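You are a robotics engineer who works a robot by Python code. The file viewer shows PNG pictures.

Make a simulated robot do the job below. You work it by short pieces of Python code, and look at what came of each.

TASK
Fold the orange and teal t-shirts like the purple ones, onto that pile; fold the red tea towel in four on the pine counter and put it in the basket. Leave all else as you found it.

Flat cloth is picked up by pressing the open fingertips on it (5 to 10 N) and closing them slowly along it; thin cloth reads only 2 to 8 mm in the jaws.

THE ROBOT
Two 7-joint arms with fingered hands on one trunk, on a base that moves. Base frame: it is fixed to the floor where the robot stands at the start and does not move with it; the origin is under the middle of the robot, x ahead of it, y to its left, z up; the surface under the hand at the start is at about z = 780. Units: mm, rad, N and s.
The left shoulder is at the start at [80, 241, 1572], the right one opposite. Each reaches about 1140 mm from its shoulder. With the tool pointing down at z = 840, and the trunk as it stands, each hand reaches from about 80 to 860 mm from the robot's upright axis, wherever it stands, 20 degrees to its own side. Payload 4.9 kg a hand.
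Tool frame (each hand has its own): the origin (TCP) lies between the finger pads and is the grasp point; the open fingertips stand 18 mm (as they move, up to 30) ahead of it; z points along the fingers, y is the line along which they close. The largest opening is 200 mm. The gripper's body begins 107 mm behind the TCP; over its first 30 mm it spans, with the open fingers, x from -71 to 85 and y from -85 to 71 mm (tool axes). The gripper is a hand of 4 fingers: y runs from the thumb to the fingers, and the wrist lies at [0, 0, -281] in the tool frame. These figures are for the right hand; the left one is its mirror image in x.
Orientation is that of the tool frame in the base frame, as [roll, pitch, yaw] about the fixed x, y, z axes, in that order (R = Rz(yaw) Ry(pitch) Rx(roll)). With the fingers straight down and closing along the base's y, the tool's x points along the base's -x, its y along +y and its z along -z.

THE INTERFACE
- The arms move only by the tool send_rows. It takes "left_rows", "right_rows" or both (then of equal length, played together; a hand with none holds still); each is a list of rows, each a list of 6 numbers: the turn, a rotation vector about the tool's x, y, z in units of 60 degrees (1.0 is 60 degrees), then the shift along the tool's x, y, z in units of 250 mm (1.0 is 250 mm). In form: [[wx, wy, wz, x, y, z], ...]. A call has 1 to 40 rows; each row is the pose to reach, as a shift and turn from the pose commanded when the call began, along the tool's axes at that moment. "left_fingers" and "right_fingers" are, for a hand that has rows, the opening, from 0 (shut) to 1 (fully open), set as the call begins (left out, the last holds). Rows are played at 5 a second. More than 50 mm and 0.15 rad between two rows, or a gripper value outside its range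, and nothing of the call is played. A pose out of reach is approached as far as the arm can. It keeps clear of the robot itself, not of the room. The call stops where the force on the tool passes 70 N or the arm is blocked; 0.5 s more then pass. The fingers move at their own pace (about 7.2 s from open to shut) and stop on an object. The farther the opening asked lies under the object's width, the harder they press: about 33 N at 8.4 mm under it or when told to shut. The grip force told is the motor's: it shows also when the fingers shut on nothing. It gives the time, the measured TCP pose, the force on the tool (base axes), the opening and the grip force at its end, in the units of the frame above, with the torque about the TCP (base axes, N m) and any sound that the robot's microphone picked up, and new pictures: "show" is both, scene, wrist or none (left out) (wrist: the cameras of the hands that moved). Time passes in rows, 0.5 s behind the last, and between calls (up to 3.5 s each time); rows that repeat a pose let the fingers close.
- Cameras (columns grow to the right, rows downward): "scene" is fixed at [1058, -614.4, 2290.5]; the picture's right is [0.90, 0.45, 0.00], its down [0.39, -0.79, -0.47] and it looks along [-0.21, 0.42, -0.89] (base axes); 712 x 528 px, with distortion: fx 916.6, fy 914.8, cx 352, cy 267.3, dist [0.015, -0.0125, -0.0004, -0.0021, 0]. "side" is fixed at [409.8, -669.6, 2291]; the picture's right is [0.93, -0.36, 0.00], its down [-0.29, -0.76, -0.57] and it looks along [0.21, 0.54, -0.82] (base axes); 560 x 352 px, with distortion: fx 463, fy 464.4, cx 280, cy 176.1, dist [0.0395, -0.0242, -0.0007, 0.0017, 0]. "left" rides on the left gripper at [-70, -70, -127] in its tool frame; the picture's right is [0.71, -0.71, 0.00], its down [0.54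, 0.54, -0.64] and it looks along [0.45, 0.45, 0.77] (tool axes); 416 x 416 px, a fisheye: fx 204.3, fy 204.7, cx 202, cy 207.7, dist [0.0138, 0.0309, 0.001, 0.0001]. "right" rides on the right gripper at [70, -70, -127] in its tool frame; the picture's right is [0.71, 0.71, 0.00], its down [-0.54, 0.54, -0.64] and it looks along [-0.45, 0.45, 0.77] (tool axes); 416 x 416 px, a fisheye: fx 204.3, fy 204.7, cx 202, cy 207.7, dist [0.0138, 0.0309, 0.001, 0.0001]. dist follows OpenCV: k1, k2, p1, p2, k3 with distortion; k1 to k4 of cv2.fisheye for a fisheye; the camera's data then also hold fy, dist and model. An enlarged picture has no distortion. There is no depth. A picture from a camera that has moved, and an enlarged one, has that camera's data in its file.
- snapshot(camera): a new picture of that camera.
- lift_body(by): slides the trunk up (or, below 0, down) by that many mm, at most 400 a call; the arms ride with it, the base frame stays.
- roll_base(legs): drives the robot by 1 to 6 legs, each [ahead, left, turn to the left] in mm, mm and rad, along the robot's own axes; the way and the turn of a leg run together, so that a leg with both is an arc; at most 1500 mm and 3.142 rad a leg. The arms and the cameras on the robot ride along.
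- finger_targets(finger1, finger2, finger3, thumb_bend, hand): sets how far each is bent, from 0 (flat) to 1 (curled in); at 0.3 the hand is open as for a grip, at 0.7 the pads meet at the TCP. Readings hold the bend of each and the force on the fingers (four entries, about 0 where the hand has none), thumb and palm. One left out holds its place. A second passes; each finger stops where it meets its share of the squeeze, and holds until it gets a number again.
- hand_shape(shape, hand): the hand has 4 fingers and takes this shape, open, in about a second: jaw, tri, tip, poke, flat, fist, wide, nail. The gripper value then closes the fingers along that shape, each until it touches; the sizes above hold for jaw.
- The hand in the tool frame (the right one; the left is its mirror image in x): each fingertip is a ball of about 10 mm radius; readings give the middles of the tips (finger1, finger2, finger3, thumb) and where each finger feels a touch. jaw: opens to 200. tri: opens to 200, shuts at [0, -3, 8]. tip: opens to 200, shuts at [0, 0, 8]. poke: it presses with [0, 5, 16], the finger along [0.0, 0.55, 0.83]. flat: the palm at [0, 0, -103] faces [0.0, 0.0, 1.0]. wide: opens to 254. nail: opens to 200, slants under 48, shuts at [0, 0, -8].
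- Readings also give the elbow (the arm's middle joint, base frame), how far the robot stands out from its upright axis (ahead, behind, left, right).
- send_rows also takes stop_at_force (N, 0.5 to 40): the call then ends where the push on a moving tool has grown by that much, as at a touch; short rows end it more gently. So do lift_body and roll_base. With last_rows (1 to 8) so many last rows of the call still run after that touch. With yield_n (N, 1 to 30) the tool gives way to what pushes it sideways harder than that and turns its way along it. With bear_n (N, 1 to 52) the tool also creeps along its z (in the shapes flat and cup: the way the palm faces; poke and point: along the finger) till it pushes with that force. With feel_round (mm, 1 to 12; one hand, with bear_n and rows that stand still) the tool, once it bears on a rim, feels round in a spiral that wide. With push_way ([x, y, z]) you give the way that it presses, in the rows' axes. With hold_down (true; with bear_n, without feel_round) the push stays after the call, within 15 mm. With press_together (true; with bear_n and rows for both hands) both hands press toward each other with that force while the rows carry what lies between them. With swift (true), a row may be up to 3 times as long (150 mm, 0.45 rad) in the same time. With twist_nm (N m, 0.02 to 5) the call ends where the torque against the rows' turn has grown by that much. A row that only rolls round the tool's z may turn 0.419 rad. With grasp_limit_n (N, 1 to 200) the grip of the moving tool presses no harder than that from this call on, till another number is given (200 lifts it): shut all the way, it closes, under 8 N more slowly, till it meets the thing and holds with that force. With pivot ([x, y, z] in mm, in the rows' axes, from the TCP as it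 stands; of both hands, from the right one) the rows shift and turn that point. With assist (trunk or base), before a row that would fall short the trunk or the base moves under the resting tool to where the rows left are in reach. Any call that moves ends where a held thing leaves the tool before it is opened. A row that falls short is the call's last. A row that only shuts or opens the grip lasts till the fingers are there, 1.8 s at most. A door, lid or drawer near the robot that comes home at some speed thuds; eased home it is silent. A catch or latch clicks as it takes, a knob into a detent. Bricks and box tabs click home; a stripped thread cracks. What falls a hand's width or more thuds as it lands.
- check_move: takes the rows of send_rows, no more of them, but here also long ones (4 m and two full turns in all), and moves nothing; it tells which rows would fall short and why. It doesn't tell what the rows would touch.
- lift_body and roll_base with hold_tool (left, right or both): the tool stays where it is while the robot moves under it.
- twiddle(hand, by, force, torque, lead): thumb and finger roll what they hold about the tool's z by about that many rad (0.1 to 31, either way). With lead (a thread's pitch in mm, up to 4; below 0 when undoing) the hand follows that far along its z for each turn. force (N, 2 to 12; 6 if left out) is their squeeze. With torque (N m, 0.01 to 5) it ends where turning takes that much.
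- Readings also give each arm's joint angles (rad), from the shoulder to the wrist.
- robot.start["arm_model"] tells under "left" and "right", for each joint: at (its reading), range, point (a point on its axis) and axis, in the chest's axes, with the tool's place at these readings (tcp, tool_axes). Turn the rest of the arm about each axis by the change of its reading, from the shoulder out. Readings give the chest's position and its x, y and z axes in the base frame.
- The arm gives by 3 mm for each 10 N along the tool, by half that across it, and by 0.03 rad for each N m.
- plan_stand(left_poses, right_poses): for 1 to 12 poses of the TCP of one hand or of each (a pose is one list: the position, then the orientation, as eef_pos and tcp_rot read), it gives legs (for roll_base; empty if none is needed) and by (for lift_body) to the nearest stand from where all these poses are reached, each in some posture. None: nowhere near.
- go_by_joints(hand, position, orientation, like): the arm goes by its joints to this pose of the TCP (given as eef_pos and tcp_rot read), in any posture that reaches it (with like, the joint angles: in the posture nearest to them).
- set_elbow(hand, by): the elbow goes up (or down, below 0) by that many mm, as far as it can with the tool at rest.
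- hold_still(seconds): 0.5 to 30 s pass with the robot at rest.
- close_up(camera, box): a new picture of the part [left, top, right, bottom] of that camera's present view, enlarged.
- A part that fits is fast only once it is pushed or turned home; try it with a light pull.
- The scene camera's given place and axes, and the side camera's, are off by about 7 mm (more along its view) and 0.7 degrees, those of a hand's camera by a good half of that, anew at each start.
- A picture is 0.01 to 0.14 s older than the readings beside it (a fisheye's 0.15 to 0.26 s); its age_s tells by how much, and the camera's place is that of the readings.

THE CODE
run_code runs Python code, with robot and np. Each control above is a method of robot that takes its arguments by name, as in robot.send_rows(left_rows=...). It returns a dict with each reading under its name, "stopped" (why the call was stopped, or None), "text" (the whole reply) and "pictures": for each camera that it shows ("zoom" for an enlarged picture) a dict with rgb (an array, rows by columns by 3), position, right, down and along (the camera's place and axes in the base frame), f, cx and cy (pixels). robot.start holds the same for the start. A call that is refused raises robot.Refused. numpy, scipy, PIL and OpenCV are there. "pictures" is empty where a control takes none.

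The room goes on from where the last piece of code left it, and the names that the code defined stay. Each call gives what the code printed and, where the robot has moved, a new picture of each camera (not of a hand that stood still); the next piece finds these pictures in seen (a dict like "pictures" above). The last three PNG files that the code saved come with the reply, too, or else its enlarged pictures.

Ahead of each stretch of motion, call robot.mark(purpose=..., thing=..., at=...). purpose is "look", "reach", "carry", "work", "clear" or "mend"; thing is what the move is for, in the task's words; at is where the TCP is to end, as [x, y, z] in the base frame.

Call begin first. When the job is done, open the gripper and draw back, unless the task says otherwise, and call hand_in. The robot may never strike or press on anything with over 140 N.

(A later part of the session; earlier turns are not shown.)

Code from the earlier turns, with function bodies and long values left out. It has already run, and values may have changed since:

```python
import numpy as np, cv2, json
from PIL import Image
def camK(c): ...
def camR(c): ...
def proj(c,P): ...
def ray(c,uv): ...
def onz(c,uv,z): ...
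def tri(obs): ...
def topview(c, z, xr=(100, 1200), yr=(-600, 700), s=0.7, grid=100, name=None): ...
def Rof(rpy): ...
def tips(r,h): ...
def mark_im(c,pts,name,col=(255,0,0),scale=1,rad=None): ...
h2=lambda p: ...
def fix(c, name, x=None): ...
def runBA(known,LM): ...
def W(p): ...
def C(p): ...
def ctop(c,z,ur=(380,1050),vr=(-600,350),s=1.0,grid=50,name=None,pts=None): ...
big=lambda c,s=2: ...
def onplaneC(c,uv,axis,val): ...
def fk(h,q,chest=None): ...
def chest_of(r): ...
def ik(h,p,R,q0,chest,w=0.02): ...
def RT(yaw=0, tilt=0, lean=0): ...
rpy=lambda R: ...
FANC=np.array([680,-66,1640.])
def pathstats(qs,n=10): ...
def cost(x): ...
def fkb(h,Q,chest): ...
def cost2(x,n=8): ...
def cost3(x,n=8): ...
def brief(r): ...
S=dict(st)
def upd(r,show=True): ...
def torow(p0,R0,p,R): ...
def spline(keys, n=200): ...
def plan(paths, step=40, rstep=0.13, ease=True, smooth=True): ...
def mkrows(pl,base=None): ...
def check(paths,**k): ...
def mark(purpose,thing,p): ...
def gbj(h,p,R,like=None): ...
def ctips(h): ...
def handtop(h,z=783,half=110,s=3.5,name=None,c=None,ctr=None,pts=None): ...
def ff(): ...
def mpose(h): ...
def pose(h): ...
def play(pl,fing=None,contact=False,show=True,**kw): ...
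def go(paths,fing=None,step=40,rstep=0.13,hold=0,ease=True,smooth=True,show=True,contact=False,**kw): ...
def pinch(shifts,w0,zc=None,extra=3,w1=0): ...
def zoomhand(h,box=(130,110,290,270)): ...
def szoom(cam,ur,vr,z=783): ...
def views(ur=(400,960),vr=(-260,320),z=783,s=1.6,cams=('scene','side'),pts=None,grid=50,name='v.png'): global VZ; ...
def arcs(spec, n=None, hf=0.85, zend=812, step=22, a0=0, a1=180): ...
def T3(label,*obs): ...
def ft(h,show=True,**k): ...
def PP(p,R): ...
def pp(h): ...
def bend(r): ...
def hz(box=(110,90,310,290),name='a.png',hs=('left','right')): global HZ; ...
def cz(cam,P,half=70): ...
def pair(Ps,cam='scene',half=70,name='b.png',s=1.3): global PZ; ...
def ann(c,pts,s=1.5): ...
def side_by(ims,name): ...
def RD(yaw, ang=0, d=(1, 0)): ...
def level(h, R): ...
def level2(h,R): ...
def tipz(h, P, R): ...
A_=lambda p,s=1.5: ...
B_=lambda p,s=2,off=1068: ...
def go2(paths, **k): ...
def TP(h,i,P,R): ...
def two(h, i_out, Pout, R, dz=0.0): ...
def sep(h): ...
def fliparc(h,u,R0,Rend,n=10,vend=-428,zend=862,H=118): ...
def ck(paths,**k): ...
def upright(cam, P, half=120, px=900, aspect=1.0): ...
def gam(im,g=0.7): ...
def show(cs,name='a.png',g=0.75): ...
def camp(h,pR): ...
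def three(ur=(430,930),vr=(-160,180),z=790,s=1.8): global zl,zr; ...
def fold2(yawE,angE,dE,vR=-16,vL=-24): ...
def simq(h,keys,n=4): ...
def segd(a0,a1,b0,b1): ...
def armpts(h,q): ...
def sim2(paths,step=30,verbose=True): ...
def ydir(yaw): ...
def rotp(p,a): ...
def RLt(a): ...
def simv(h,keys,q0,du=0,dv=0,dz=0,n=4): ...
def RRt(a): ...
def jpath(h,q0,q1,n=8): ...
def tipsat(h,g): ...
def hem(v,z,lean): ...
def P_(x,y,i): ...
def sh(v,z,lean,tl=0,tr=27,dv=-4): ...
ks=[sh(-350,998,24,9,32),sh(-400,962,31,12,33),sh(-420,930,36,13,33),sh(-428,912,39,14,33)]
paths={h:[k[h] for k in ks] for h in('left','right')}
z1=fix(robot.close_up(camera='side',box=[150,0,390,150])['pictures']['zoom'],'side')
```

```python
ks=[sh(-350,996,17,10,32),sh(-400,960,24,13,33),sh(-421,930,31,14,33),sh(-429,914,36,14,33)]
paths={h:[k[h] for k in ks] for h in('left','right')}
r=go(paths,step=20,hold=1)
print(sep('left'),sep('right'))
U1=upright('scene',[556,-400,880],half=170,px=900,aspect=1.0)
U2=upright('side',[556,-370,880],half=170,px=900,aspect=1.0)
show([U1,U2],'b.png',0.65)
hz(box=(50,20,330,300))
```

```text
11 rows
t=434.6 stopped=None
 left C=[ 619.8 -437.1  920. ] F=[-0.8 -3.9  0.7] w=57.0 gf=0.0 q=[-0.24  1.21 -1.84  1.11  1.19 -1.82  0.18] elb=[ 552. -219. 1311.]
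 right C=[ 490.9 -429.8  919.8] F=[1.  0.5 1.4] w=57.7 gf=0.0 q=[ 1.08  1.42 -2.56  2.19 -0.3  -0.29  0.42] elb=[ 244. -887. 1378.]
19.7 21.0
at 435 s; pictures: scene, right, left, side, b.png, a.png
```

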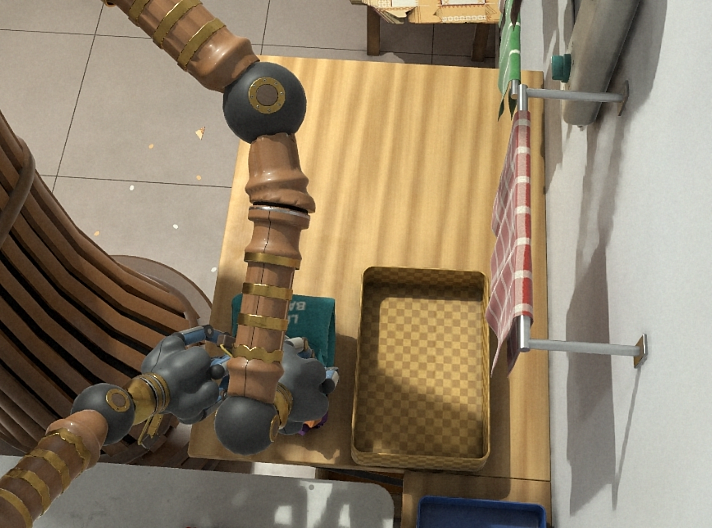

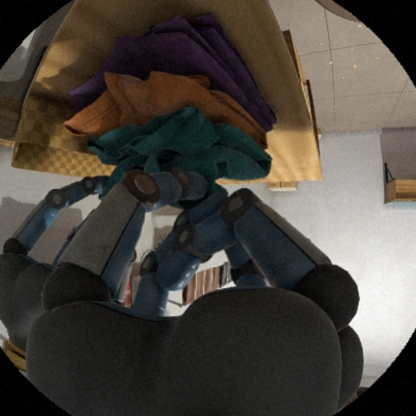

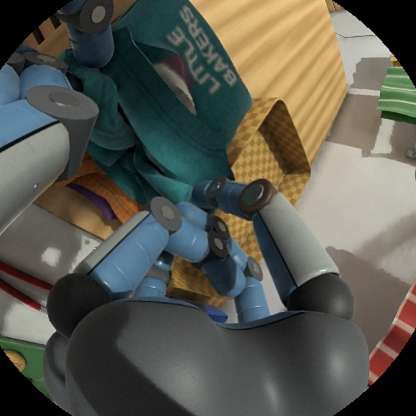

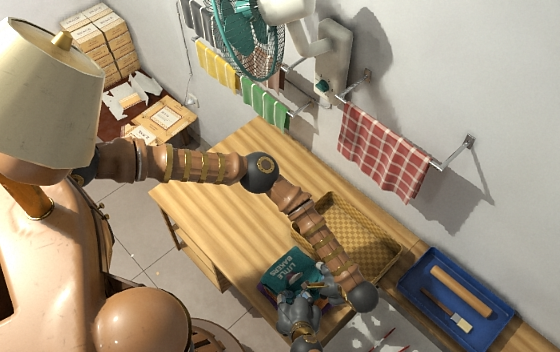

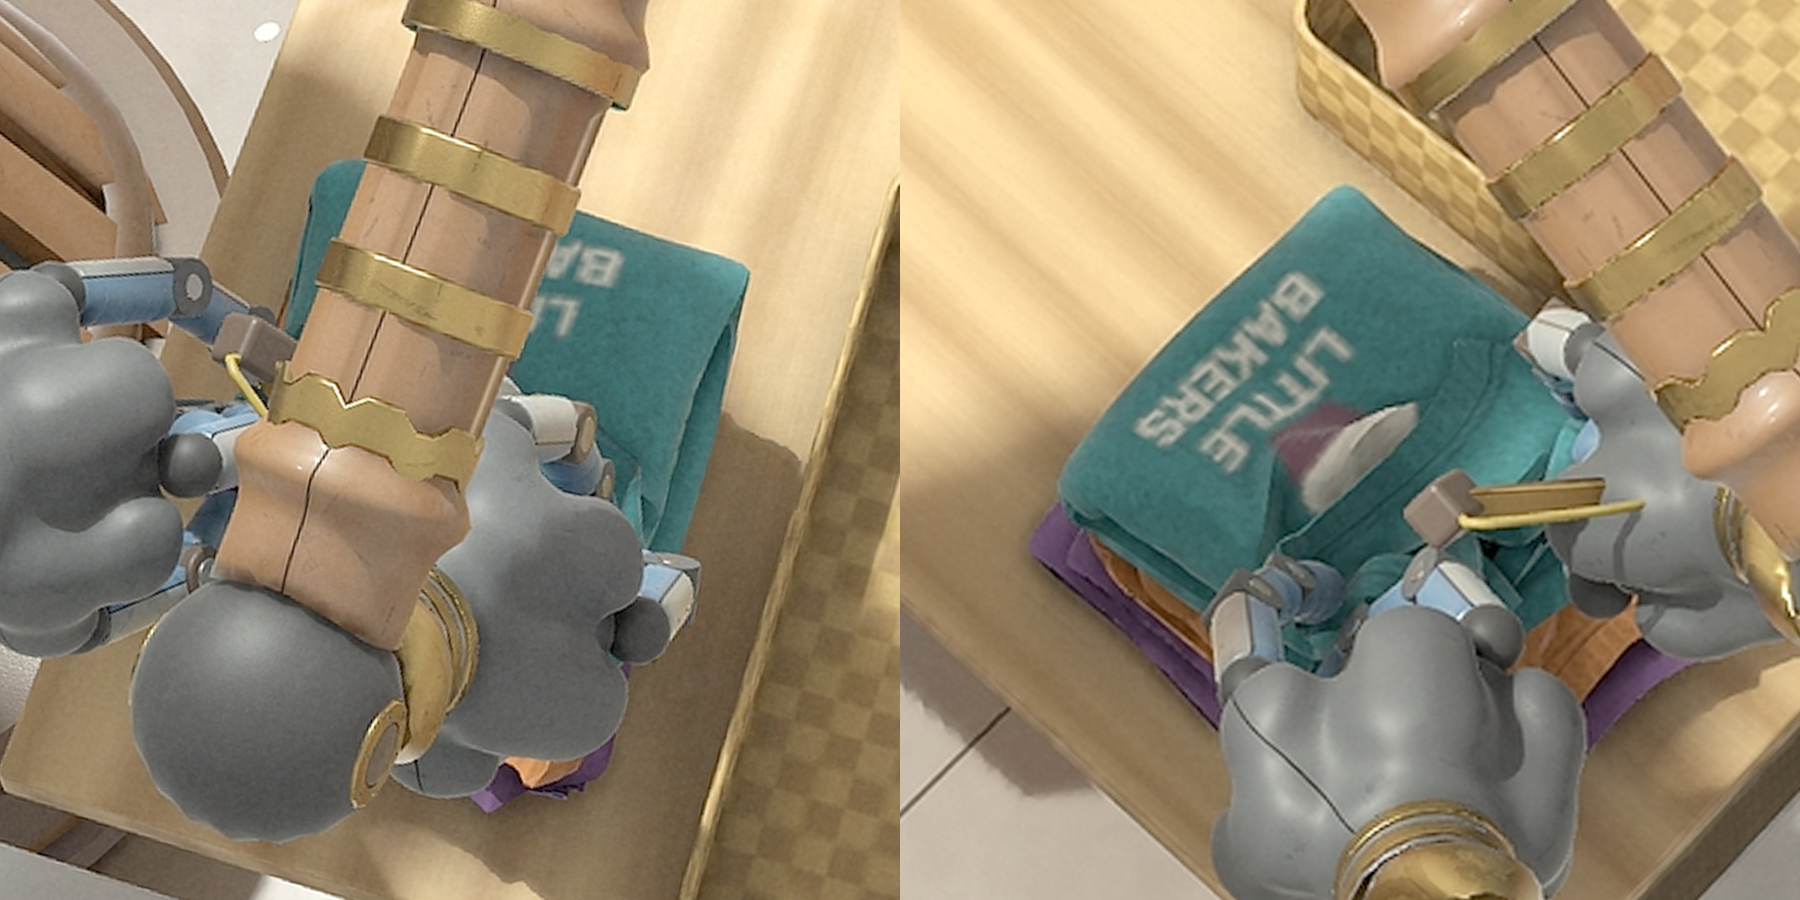

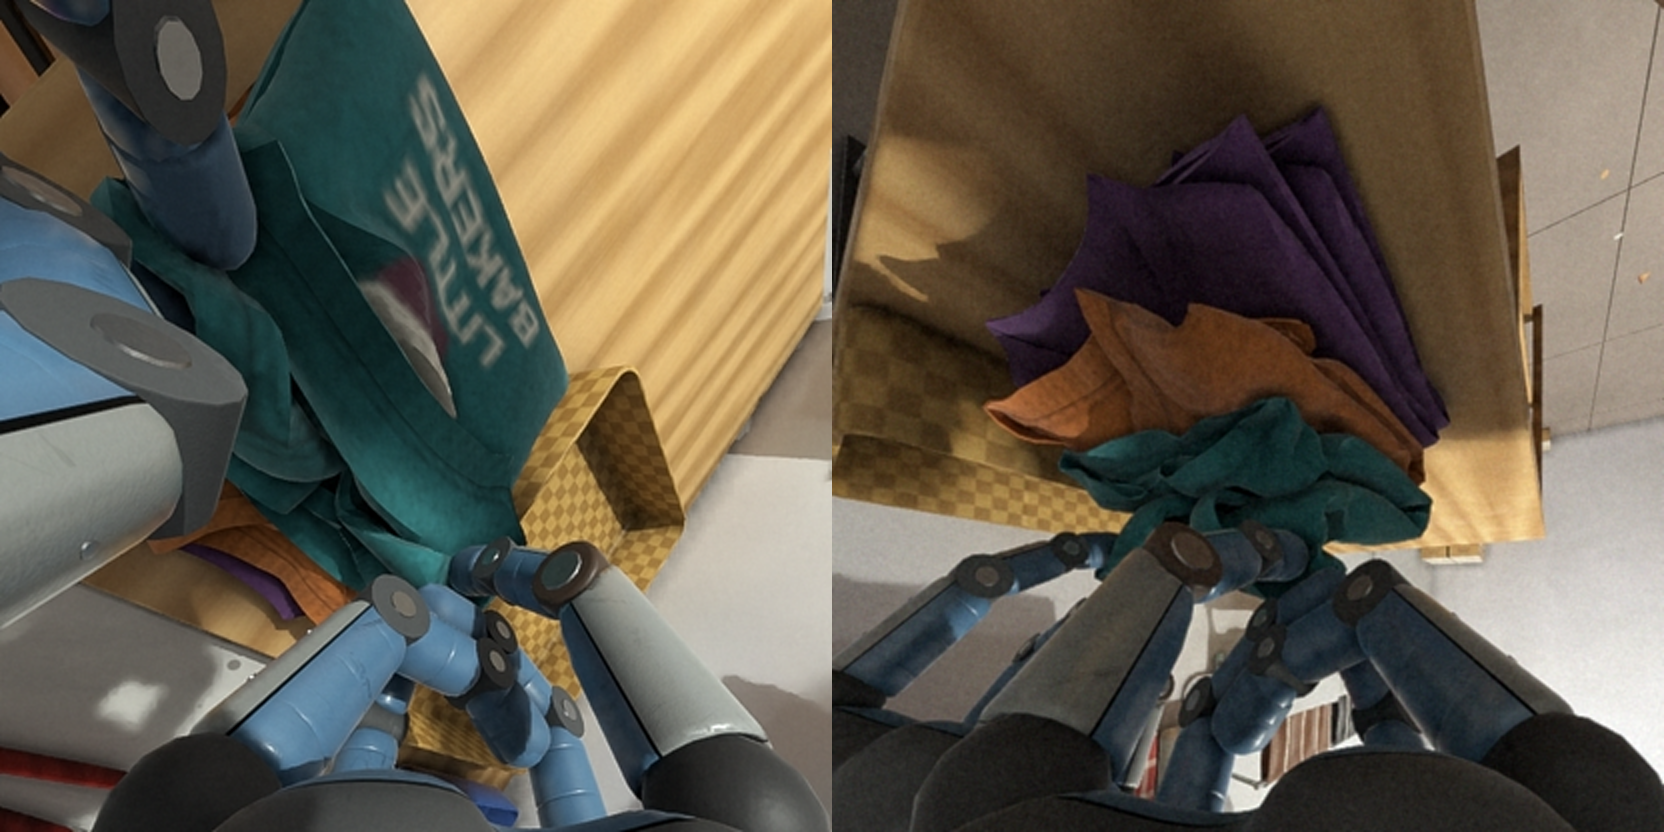

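```python
T3('crease far',(U1,(745,267)),(U2,(445,188)))
T3('crease near',(U1,(318,178)),(U2,(163,492)))
T3('B',(U1,(600,268)),(U2,(400,297)))
T3('neck near',(U2,(380,553)),(HZ['left'],(278/2,143/2)))
T3('neck far',(U2,(556,341)),(HZ['left'],(510/2,488/2)))
print(HZ['left']['rgb'].shape)
```

```text
crease far [ 639.5 -288.6  869.8] [1.2 1.2]
crease near [ 470.8 -302.2  873.5] [1.6 1.6]
B [ 587.9 -313.5  885.8] [0.9 0.9]
neck near [ 495.9 -391.6  921.9] [0.6 0.6]
neck far [ 607.4 -387.4  916.7] [8.8 8.8]
(416, 416, 3)
at 435 s; pictures: none, as the robot has not moved
```

```python
mark('clear','teal t-shirt',[556,-400,960])
ft('right',finger2=bend(26),thumb_bend=bend(20))
ft('left',finger2=bend(18),thumb_bend=bend(28))
ks=[sh(-448,936,35,14,33,0),sh(-440,975,22,10,31,0),sh(-400,975,-4,3,28,0),sh(-375,955,-24,0,27,0)]
paths={h:[k[h] for k in ks] for h in('left','right')}
print(ck(paths,step=30)); sim2(paths,step=30)
```

```text
t 436.9 right [[-26.8, 0.2, -61.8], [0.7, 26.4, 8.2], [16.2, 0.3, -31.2], [-0.3, -14.2, 4.4]] [1.0, 0.63, 0.88, 0.68] [0.1, 0.1, 0.0, 0.1, 0.0, 0.0] gf 0.1 w 58.0 F [-0.5 -0.6 -0.8] z 919.3
t 438.8 left [[27.6, -0.1, -62.6], [0.4, 20.0, 8.2], [-15.7, 0.3, -32.7], [-0.1, -25.7, 5.6]] [1.0, 0.66, 0.89, 0.62] [0.0, 0.1, 0.0, 0.0, 0.0, 0.1] gf 0.1 w 62.9 F [-0.2 -2.2  1.3] z 920.3
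10 rows: every row is in reach
0 [[200, 189], [200, 154]] {'left': ([1.1, 1.2, -1.8, 0.2], np.float64(0.0), [550, -231, 1319]), 'right': ([2.2, -0.3, -0.3, 0.4], np.float64(0.0), [239, -899, 1396])}
2 [[217, 203], [217, 161]] {'left': ([1.4, 1.2, -1.8, 0.2], np.float64(0.0), [592, -166, 1342]), 'right': ([2.4, -0.1, -0.6, 0.4], np.float64(0.0), [302, -880, 1458])}
4 [[233, 222], [233, 170]] {'left': ([1.6, 1.1, -1.6, 0.2], np.float64(0.0), [615, -64, 1332]), 'right': ([2.5, 0.2, -1.1, 0.5], np.float64(0.0), [395, -816, 1451])}
6 [[236, 235], [236, 175]] {'left': ([1.8, 1.1, -1.4, 0.1], np.float64(0.0), [605, 43, 1306]), 'right': ([2.4, 0.5, -1.5, 0.5], np.float64(0.0), [471, -722, 1418])}
8 [[232, 236], [231, 176]] {'left': ([1.9, 1.0, -1.2, -0.0], np.float64(0.0), [569, 123, 1271]), 'right': ([2.3, 0.7, -1.7, 0.6], np.float64(0.0), [505, -638, 1379])}
9 [[230, 236], [229, 175]] {'left': ([1.9, 1.0, -1.1, -0.1], np.float64(0.0), [549, 149, 1256]), 'right': ([2.2, 0.8, -1.8, 0.6], np.float64(0.0), [511, -609, 1363])}
at 439 s; pictures: scene, left, side
```

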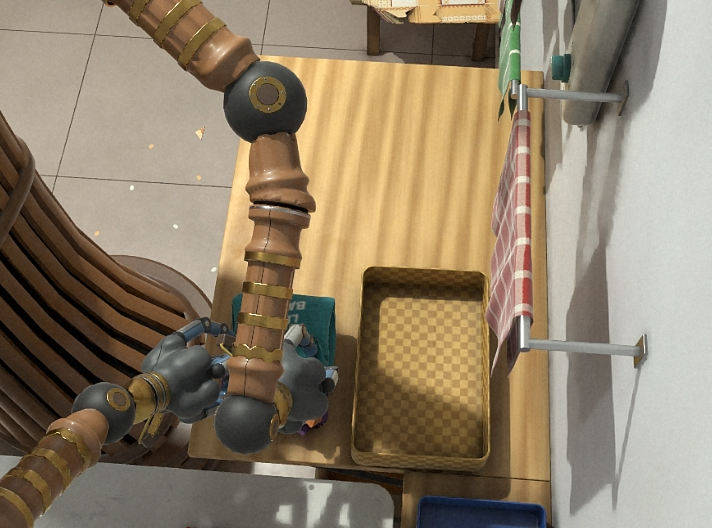

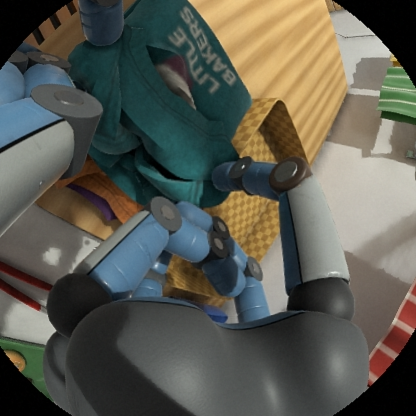

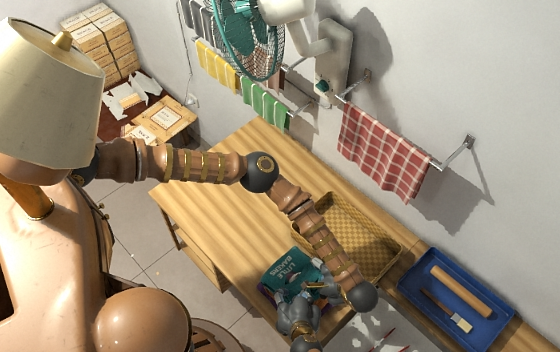

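```python
ks=[sh(-448,934,33,15,33,0),sh(-445,958,18,14,32,0),sh(-405,962,-6,10,30,0),sh(-372,950,-24,4,28,0)]
paths={h:[k[h] for k in ks] for h in('left','right')}
r=go2(paths,step=28,hold=1)
U1=upright('scene',[556,-400,880],half=150,px=900,aspect=1.0)
U2=upright('side',[556,-400,880],half=150,px=900,aspect=1.0)
show([U1,U2],'b.png',0.65)
hz(box=(50,20,330,300))
```

```text
11 rows
t=440.0 stopped=stopped in row 3 (right hand): the held thing left the tool; the commanded pose is now the measured one
 left C=[ 618.1 -452.5  953.4] F=[ 0.5 -1.1  2.8] w=62.9 gf=0.1 q=[-0.13  1.25 -1.81  1.33  1.15 -1.78  0.25] elb=[ 580. -182. 1330.]
 right C=[ 488.3 -452.6  952.9] F=[-1.7  0.8  0.5] w=58.3 gf=0.0 q=[ 1.02  1.53 -2.56  2.33 -0.18 -0.54  0.4 ] elb=[ 270. -886. 1428.]
9 rows
t=442.4 stopped=None
 left C=[ 620.1 -367.1  957. ] F=[-0.5 -0.5 -0.1] w=62.9 gf=0.0 q=[ 0.73  1.11 -1.9   1.98  0.94 -1.06  0.01] elb=[ 559.  159. 1272.]
 right C=[ 490.3 -366.7  956.3] F=[ 0.5 -1.8  1.9] w=58.3 gf=0.0 q=[ 0.24  1.24 -2.21  2.22  0.64 -1.9   0.49] elb=[ 487. -625. 1314.]
at 442 s; pictures: scene, right, left, side, b.png, a.png
```

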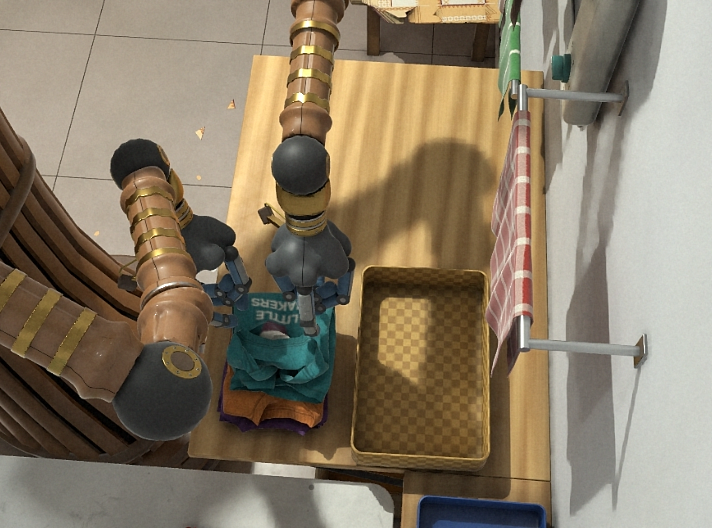

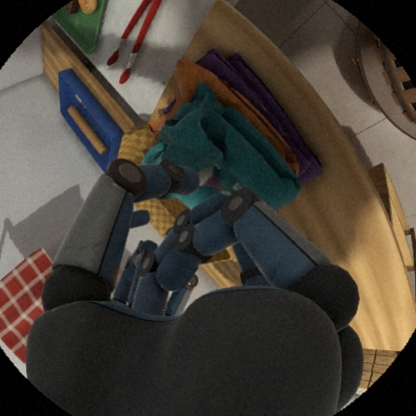

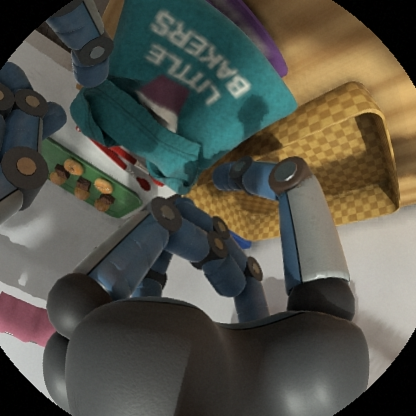

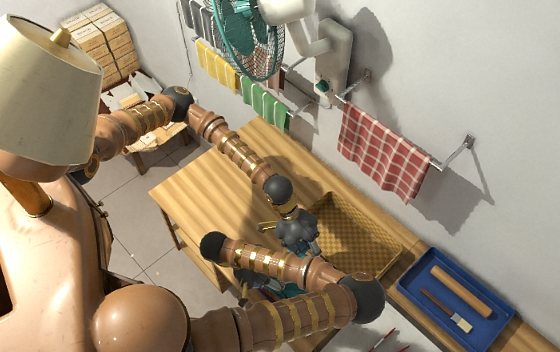

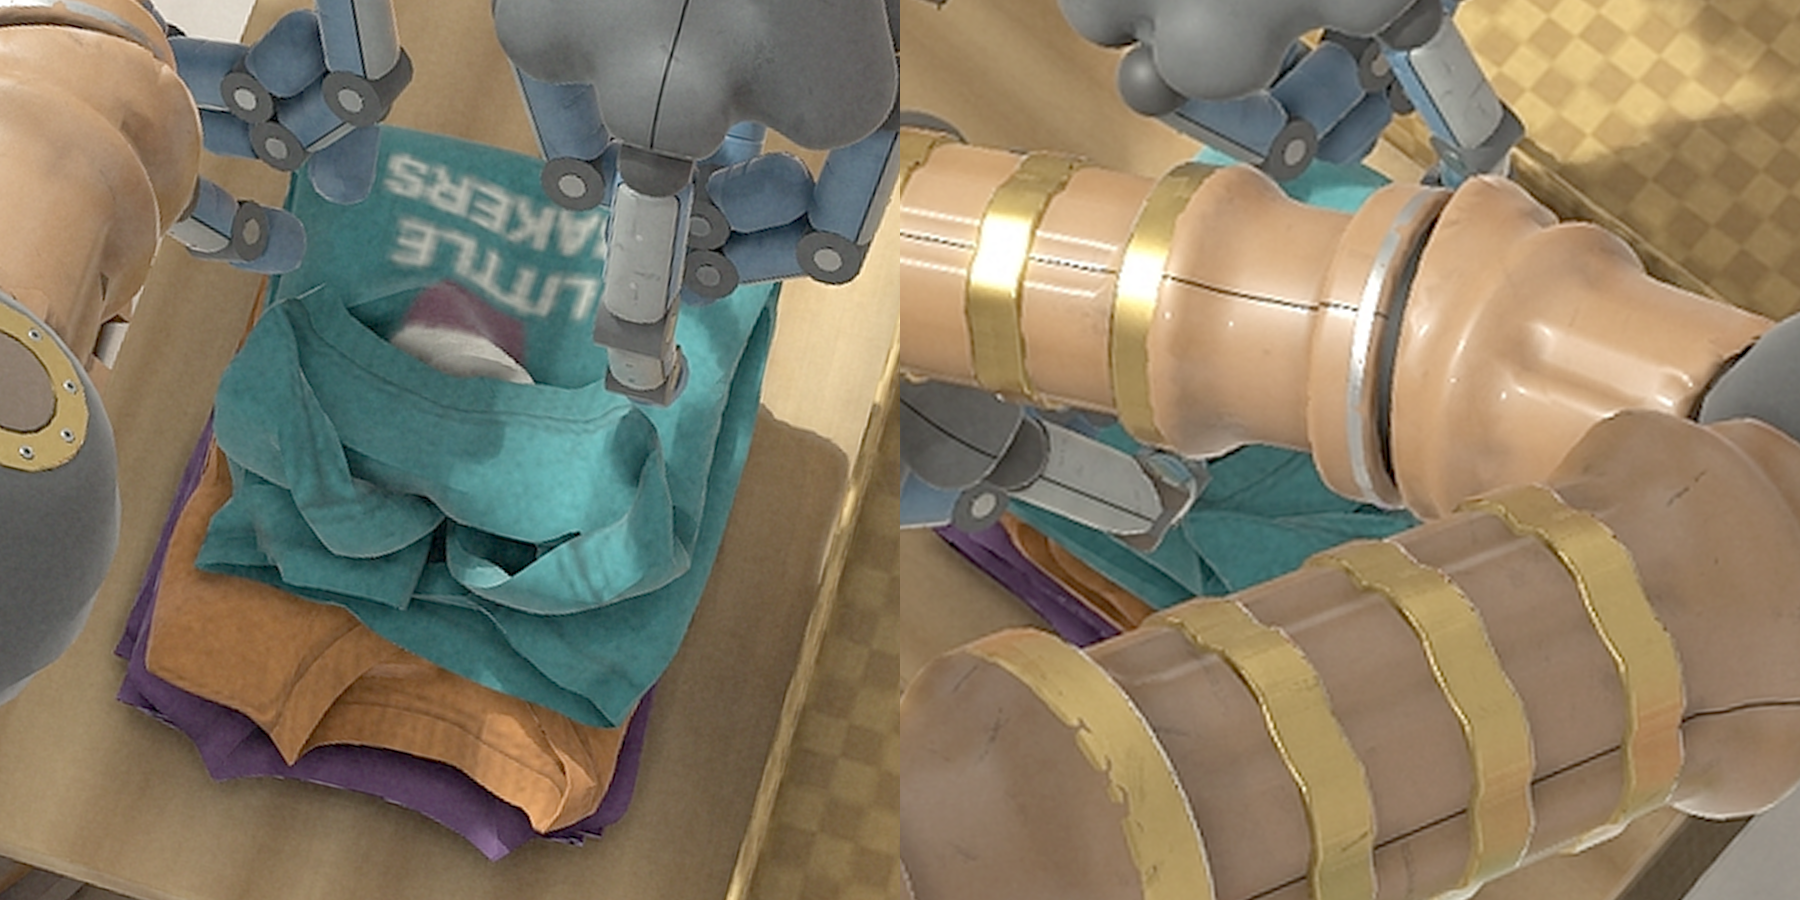

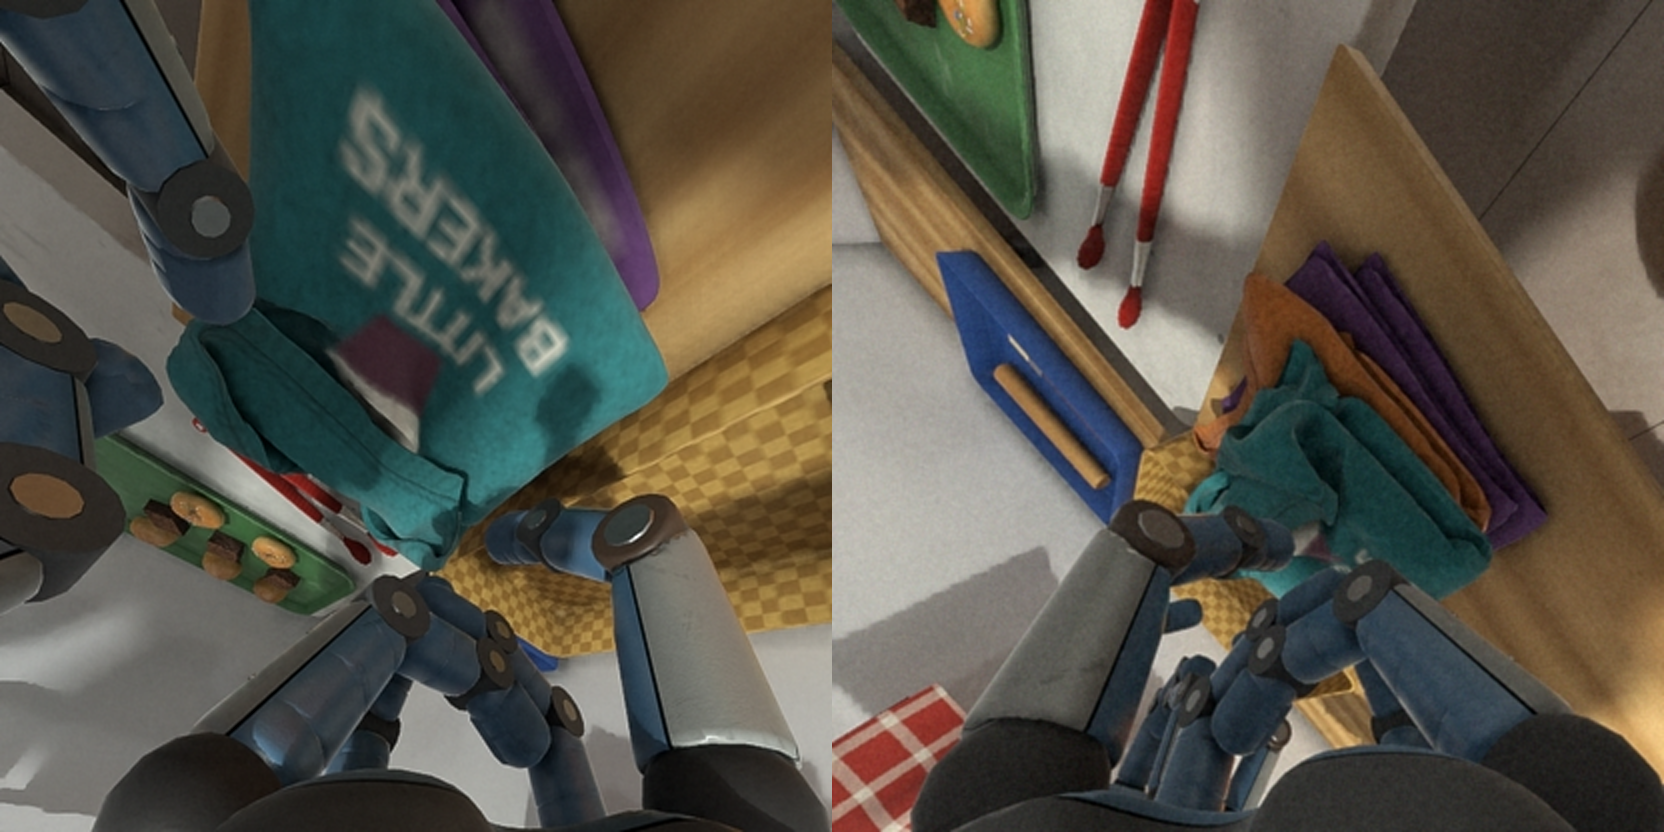

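```python
Lc=HZ['left']; Rc_=HZ['right']
def hl(x,y): return (x/2,y/2)
def hr(x,y): return ((x-832)/2,y/2)
T3('neck near',(U1,(324,286)),(Lc,hl(262,303)),(Rc_,hr(1335,522)))
T3('neck near2',(U1,(324,286)),(Rc_,hr(1335,522)))
T3('neck far',(U1,(628,383)),(Lc,hl(466,473)))
T3('cake top near',(U1,(447,283)),(Lc,hl(378,315)))
T3('cake top far',(U1,(525,320)),(Lc,hl(440,355)))
T3('L',(U1,(590,283)),(Lc,hl(497,380)))
T3('E',(U1,(397,262)),(Lc,hl(345,265)))
T3('mid edge',(U1,(535,384)),(Lc,hl(416,448)))
T3('far sh',(U1,(648,420)),(Lc,hl(440,565)))
```

```text
neck near [ 502.  -371.1  907.2] [3.2 1.6 3. ]
neck near2 [ 500.9 -370.9  907.7] [3. 3.]
neck far [ 605.  -369.6  903.6] [2.7 2.7]
cake top near [ 536.8 -348.9  895.5] [1.5 1.5]
cake top far [ 563.7 -349.   883.5] [2.1 2.1]
L [ 583.  -332.9  892.4] [0.5 0.5]
E [ 519.4 -345.9  893.7] [0.3 0.3]
mid edge [ 577.9 -378.7  904.2] [0.6 0.6]
far sh [ 619.7 -395.1  940.5] [1.2 1.2]
at 442 s; pictures: none, as the robot has not moved
```

```python
ft('right',show=False,thumb_bend=bend(56))
ft('left',show=False,finger2=bend(54))
print(S['right_fingertips'],S['left_fingertips'])
RLk=RT(-180,-3,-25); RRk=RT(0,28,-25)
prof=[(-342,925),(-346,903),(-368,901),(-400,909),(-440,918),(-478,917),(-506,912),(-516,945)]
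paths={'left':[TP('left',3,[602,v,z-1],RLk) for v,z in prof],'right':[TP('right',1,[504,v,z+1],RRk) for v,z in prof]}
print(ck(paths,step=20)); sim2(paths,step=40)
```

```text
[[-26.8, 0.2, -61.8], [0.7, 26.4, 8.2], [16.2, 0.3, -31.2], [-0.6, -52.3, 6.0]] [[27.6, -0.1, -62.6], [0.1, 53.6, 8.3], [-15.7, 0.3, -32.7], [0.1, -26.9, 6.5]]
13 rows: every row is in reach
0 [[224, 223], [221, 157]] {'left': ([1.9, 1.1, -1.0, -0.1], np.float64(0.0), [554, 160, 1266]), 'right': ([2.2, 0.7, -1.9, 0.5], np.float64(0.0), [487, -620, 1310])}
2 [[231, 228], [228, 158]] {'left': ([1.8, 1.1, -1.0, -0.1], np.float64(0.0), [563, 110, 1250]), 'right': ([2.2, 0.6, -1.8, 0.5], np.float64(0.0), [475, -659, 1319])}
4 [[234, 228], [232, 158]] {'left': ([1.7, 1.1, -1.0, -0.0], np.float64(0.0), [581, 30, 1253]), 'right': ([2.3, 0.5, -1.7, 0.5], np.float64(0.0), [451, -729, 1366])}
6 [[236, 228], [234, 158]] {'left': ([1.6, 1.1, -1.1, 0.0], np.float64(0.0), [591, -8, 1268]), 'right': ([2.3, 0.5, -1.6, 0.4], np.float64(0.0), [434, -765, 1407])}
at 446 s; pictures: scene, right, side
```

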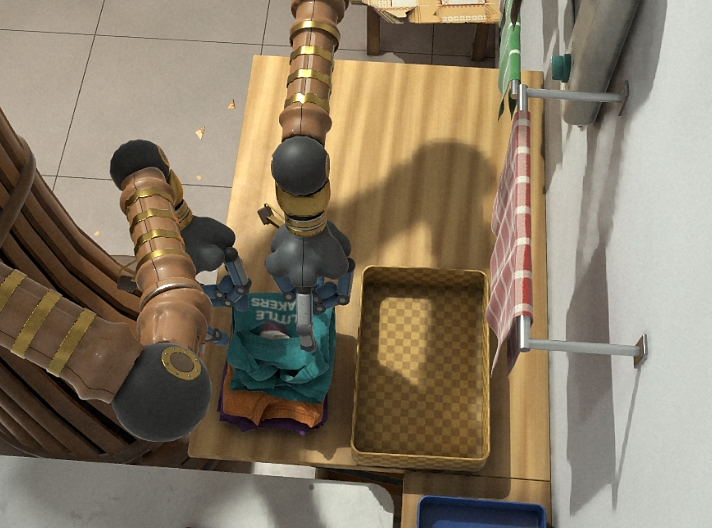

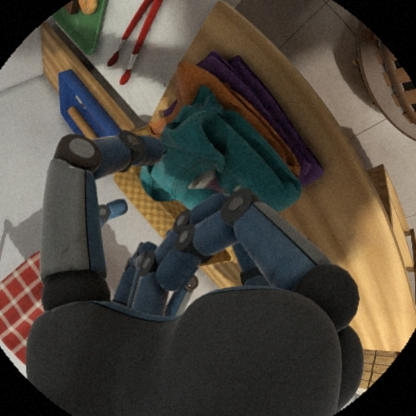

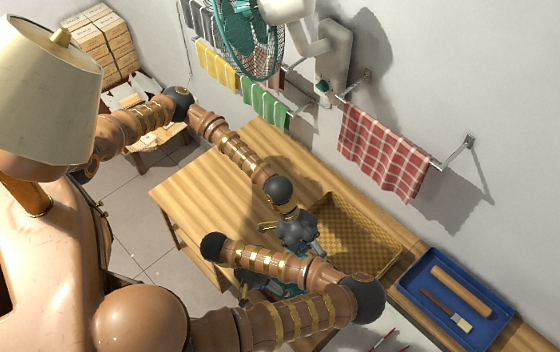

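```python
mark('work','teal t-shirt (turn collar forward)',paths['right'][-1][0])
r=go2({h:v[:4] for h,v in paths.items()},step=18)
U1=upright('scene',[556,-400,890],half=130,px=830,aspect=1.0)
zl=fix(robot.close_up(camera='left',box=[50,20,300,270])['pictures']['zoom'],'left')
Image.fromarray(np.hstack([gam(U1['rgb'],0.65),gam(cv2.resize(zl['rgb'],(830,830),interpolation=cv2.INTER_CUBIC),0.65)])).save('a.png')
```

```text
6 rows
t=447.8 stopped=None
 left C=[ 601.9 -421.7  925.4] F=[-0.2 -1.9  0.3] w=65.1 gf=0.1 q=[ 0.59  1.06 -1.86  1.83  1.06 -1.03 -0.04] elb=[ 567.  103. 1251.]
 right C=[ 495.7 -420.3  927.4] F=[ 0.6 -1.1  2.6] w=75.0 gf=0.0 q=[ 0.34  1.28 -2.33  2.21  0.57 -1.8   0.48] elb=[ 474. -666. 1325.]
at 448 s; pictures: scene, right, left, side, a.png
```

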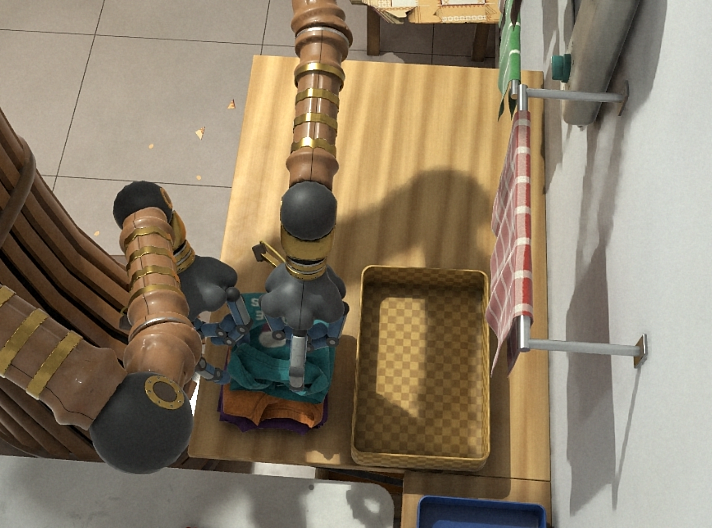

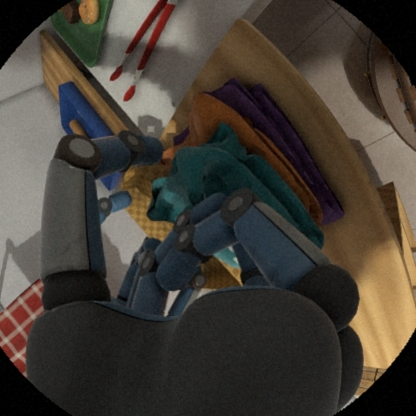

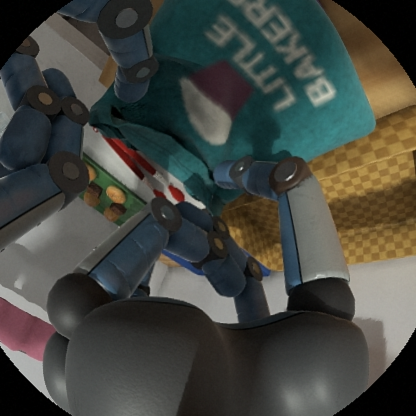

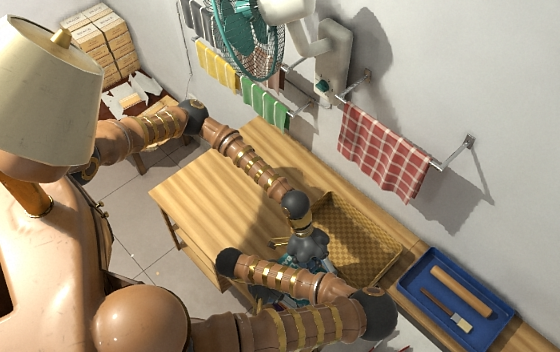

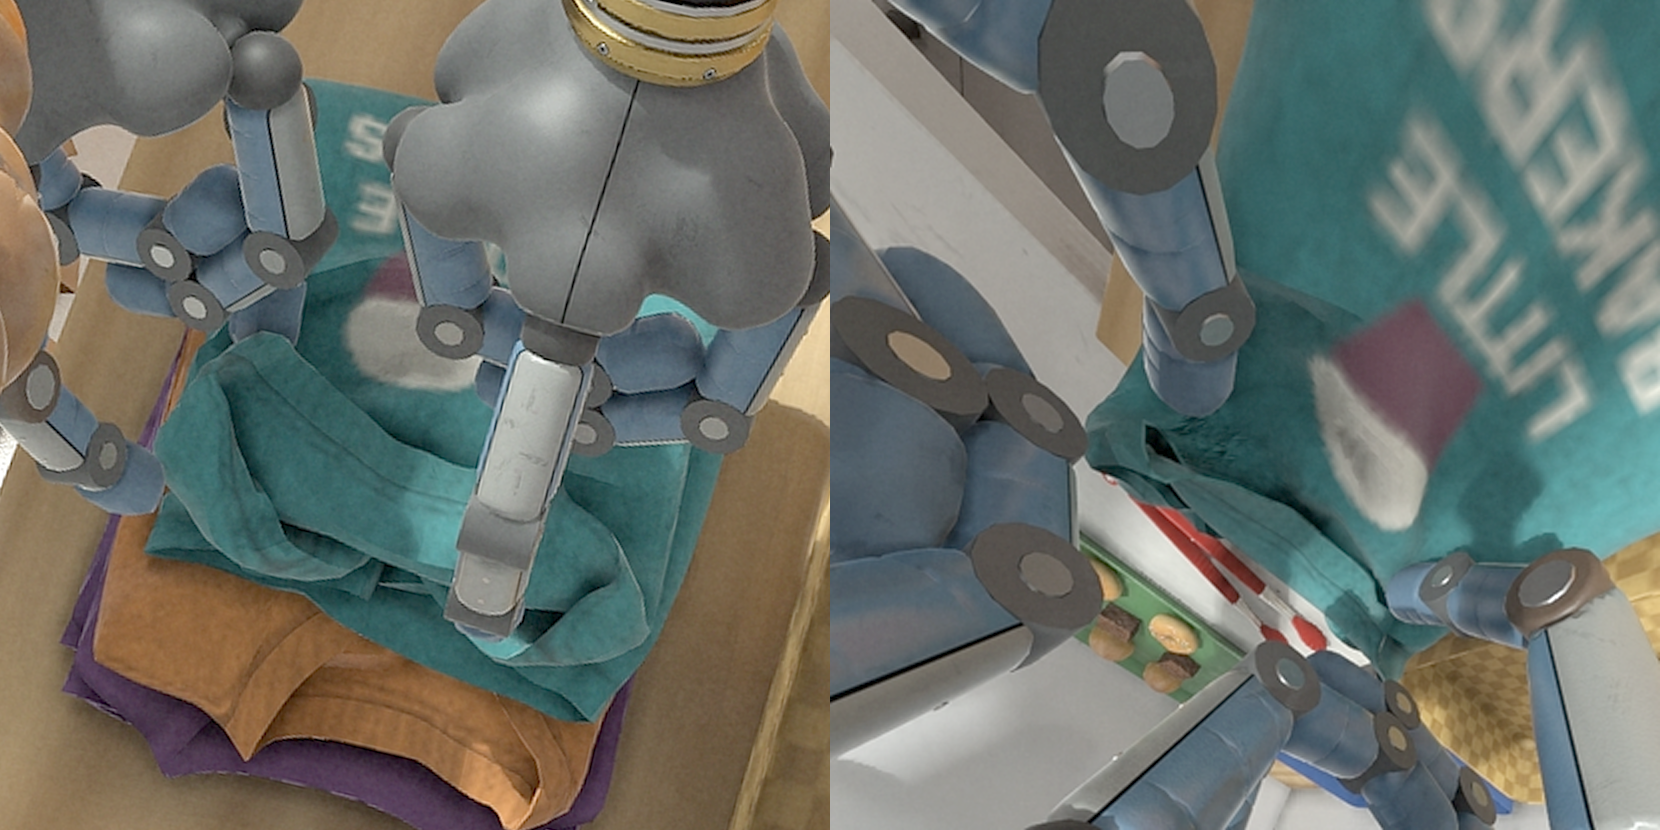

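```python
r=go2({h:v[4:] for h,v in paths.items()},step=18,hold=1)
U1=upright('scene',[556,-420,890],half=130,px=830,aspect=1.0)
zl=fix(robot.close_up(camera='left',box=[50,0,300,250])['pictures']['zoom'],'left')
Image.fromarray(np.hstack([gam(U1['rgb'],0.65),gam(cv2.resize(zl['rgb'],(830,830),interpolation=cv2.INTER_CUBIC),0.65)])).save('a.png')
```

```text
9 rows
t=451.2 stopped=None
 left C=[ 603.8 -536.9  961.5] F=[-0.2 -2.5  0.4] w=65.1 gf=0.0 q=[ 0.31  1.08 -1.7   1.66  1.1  -1.06  0.04] elb=[ 591.   -4. 1267.]
 right C=[ 495.6 -536.3  962.9] F=[ 1.6 -0.5  2.5] w=75.0 gf=0.0 q=[ 0.56  1.47 -2.44  2.36  0.5  -1.66  0.44] elb=[ 434. -764. 1406.]
at 451 s; pictures: scene, right, left, side, a.png
```

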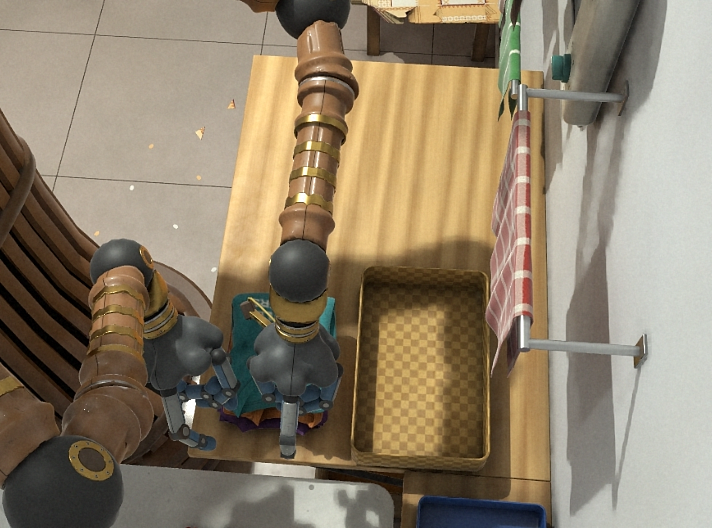

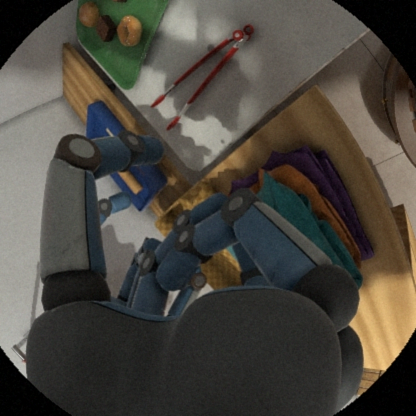

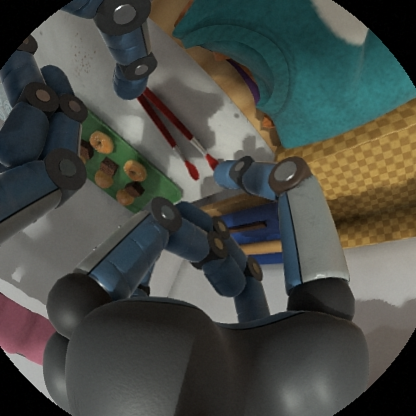

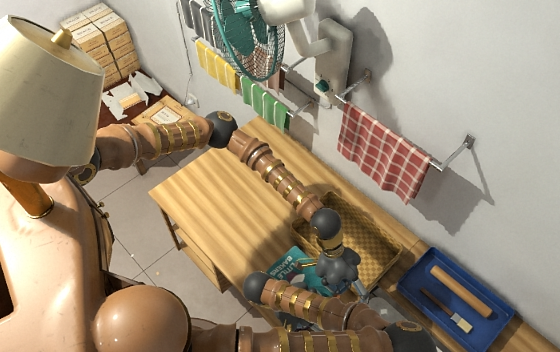

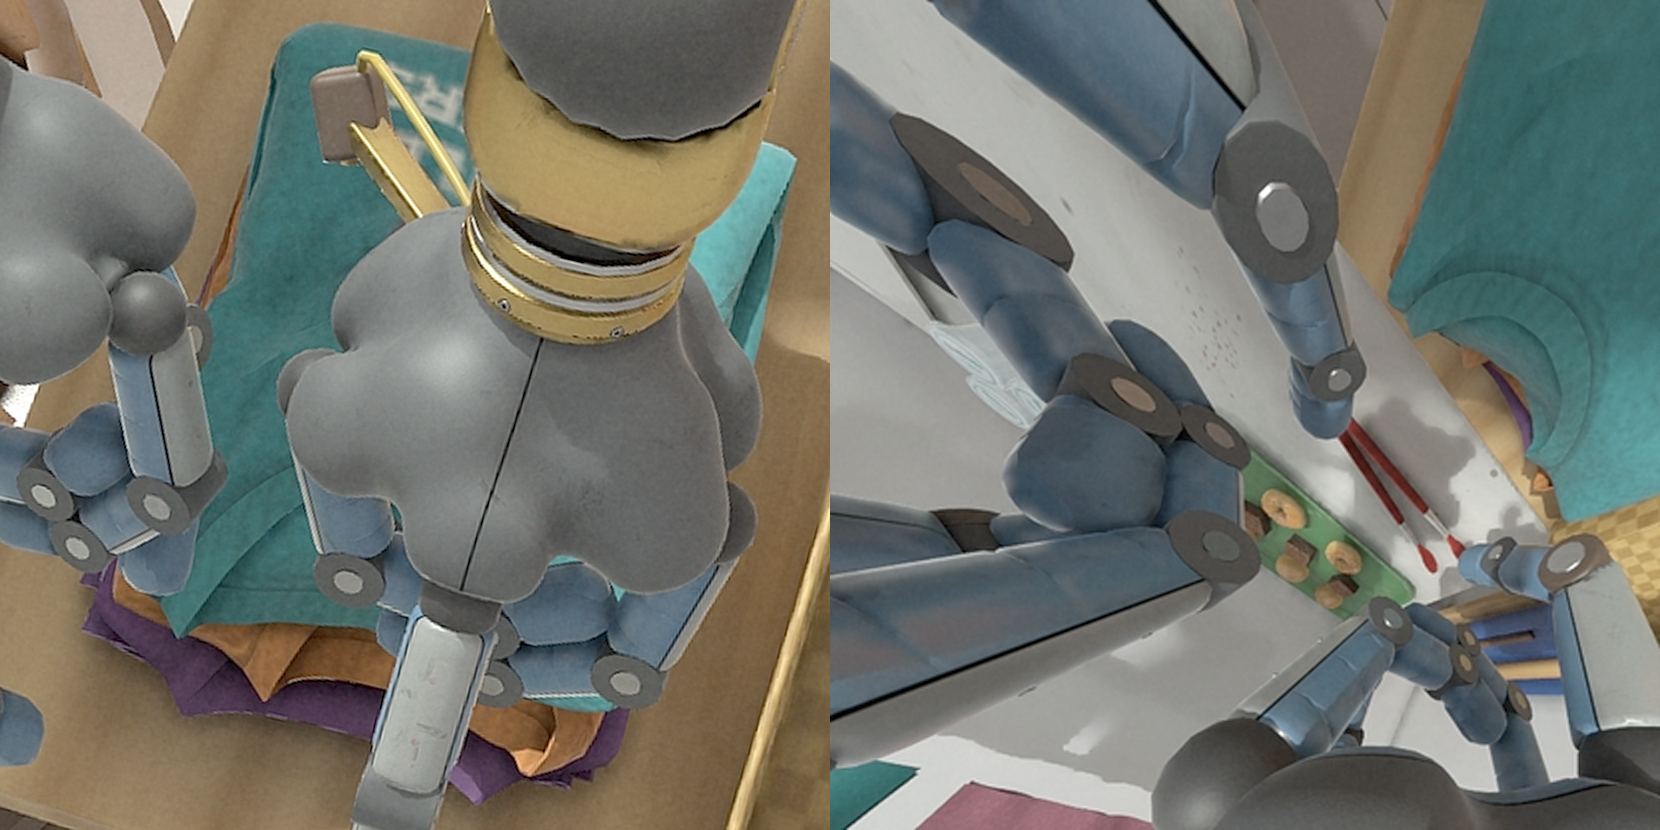

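```python
U1=upright('scene',[887,-370,1220],half=200,px=900,aspect=0.8)
U2=upright('side',[887,-370,1220],half=200,px=900,aspect=1.2)
show([U1,U2],'a.png',0.8)
for h in('left','right'):
    c=fix(robot.snapshot(camera=h)['pictures'][h],h); print(h,np.round(proj(c,W(np.array([[877,-230,1114],[877,-505,1114.]])))))
```

```text
left [[564. 432.]
 [317. 402.]]
right [[172. 374.]
 [ 91. 304.]]
at 451 s; pictures: a.png
```

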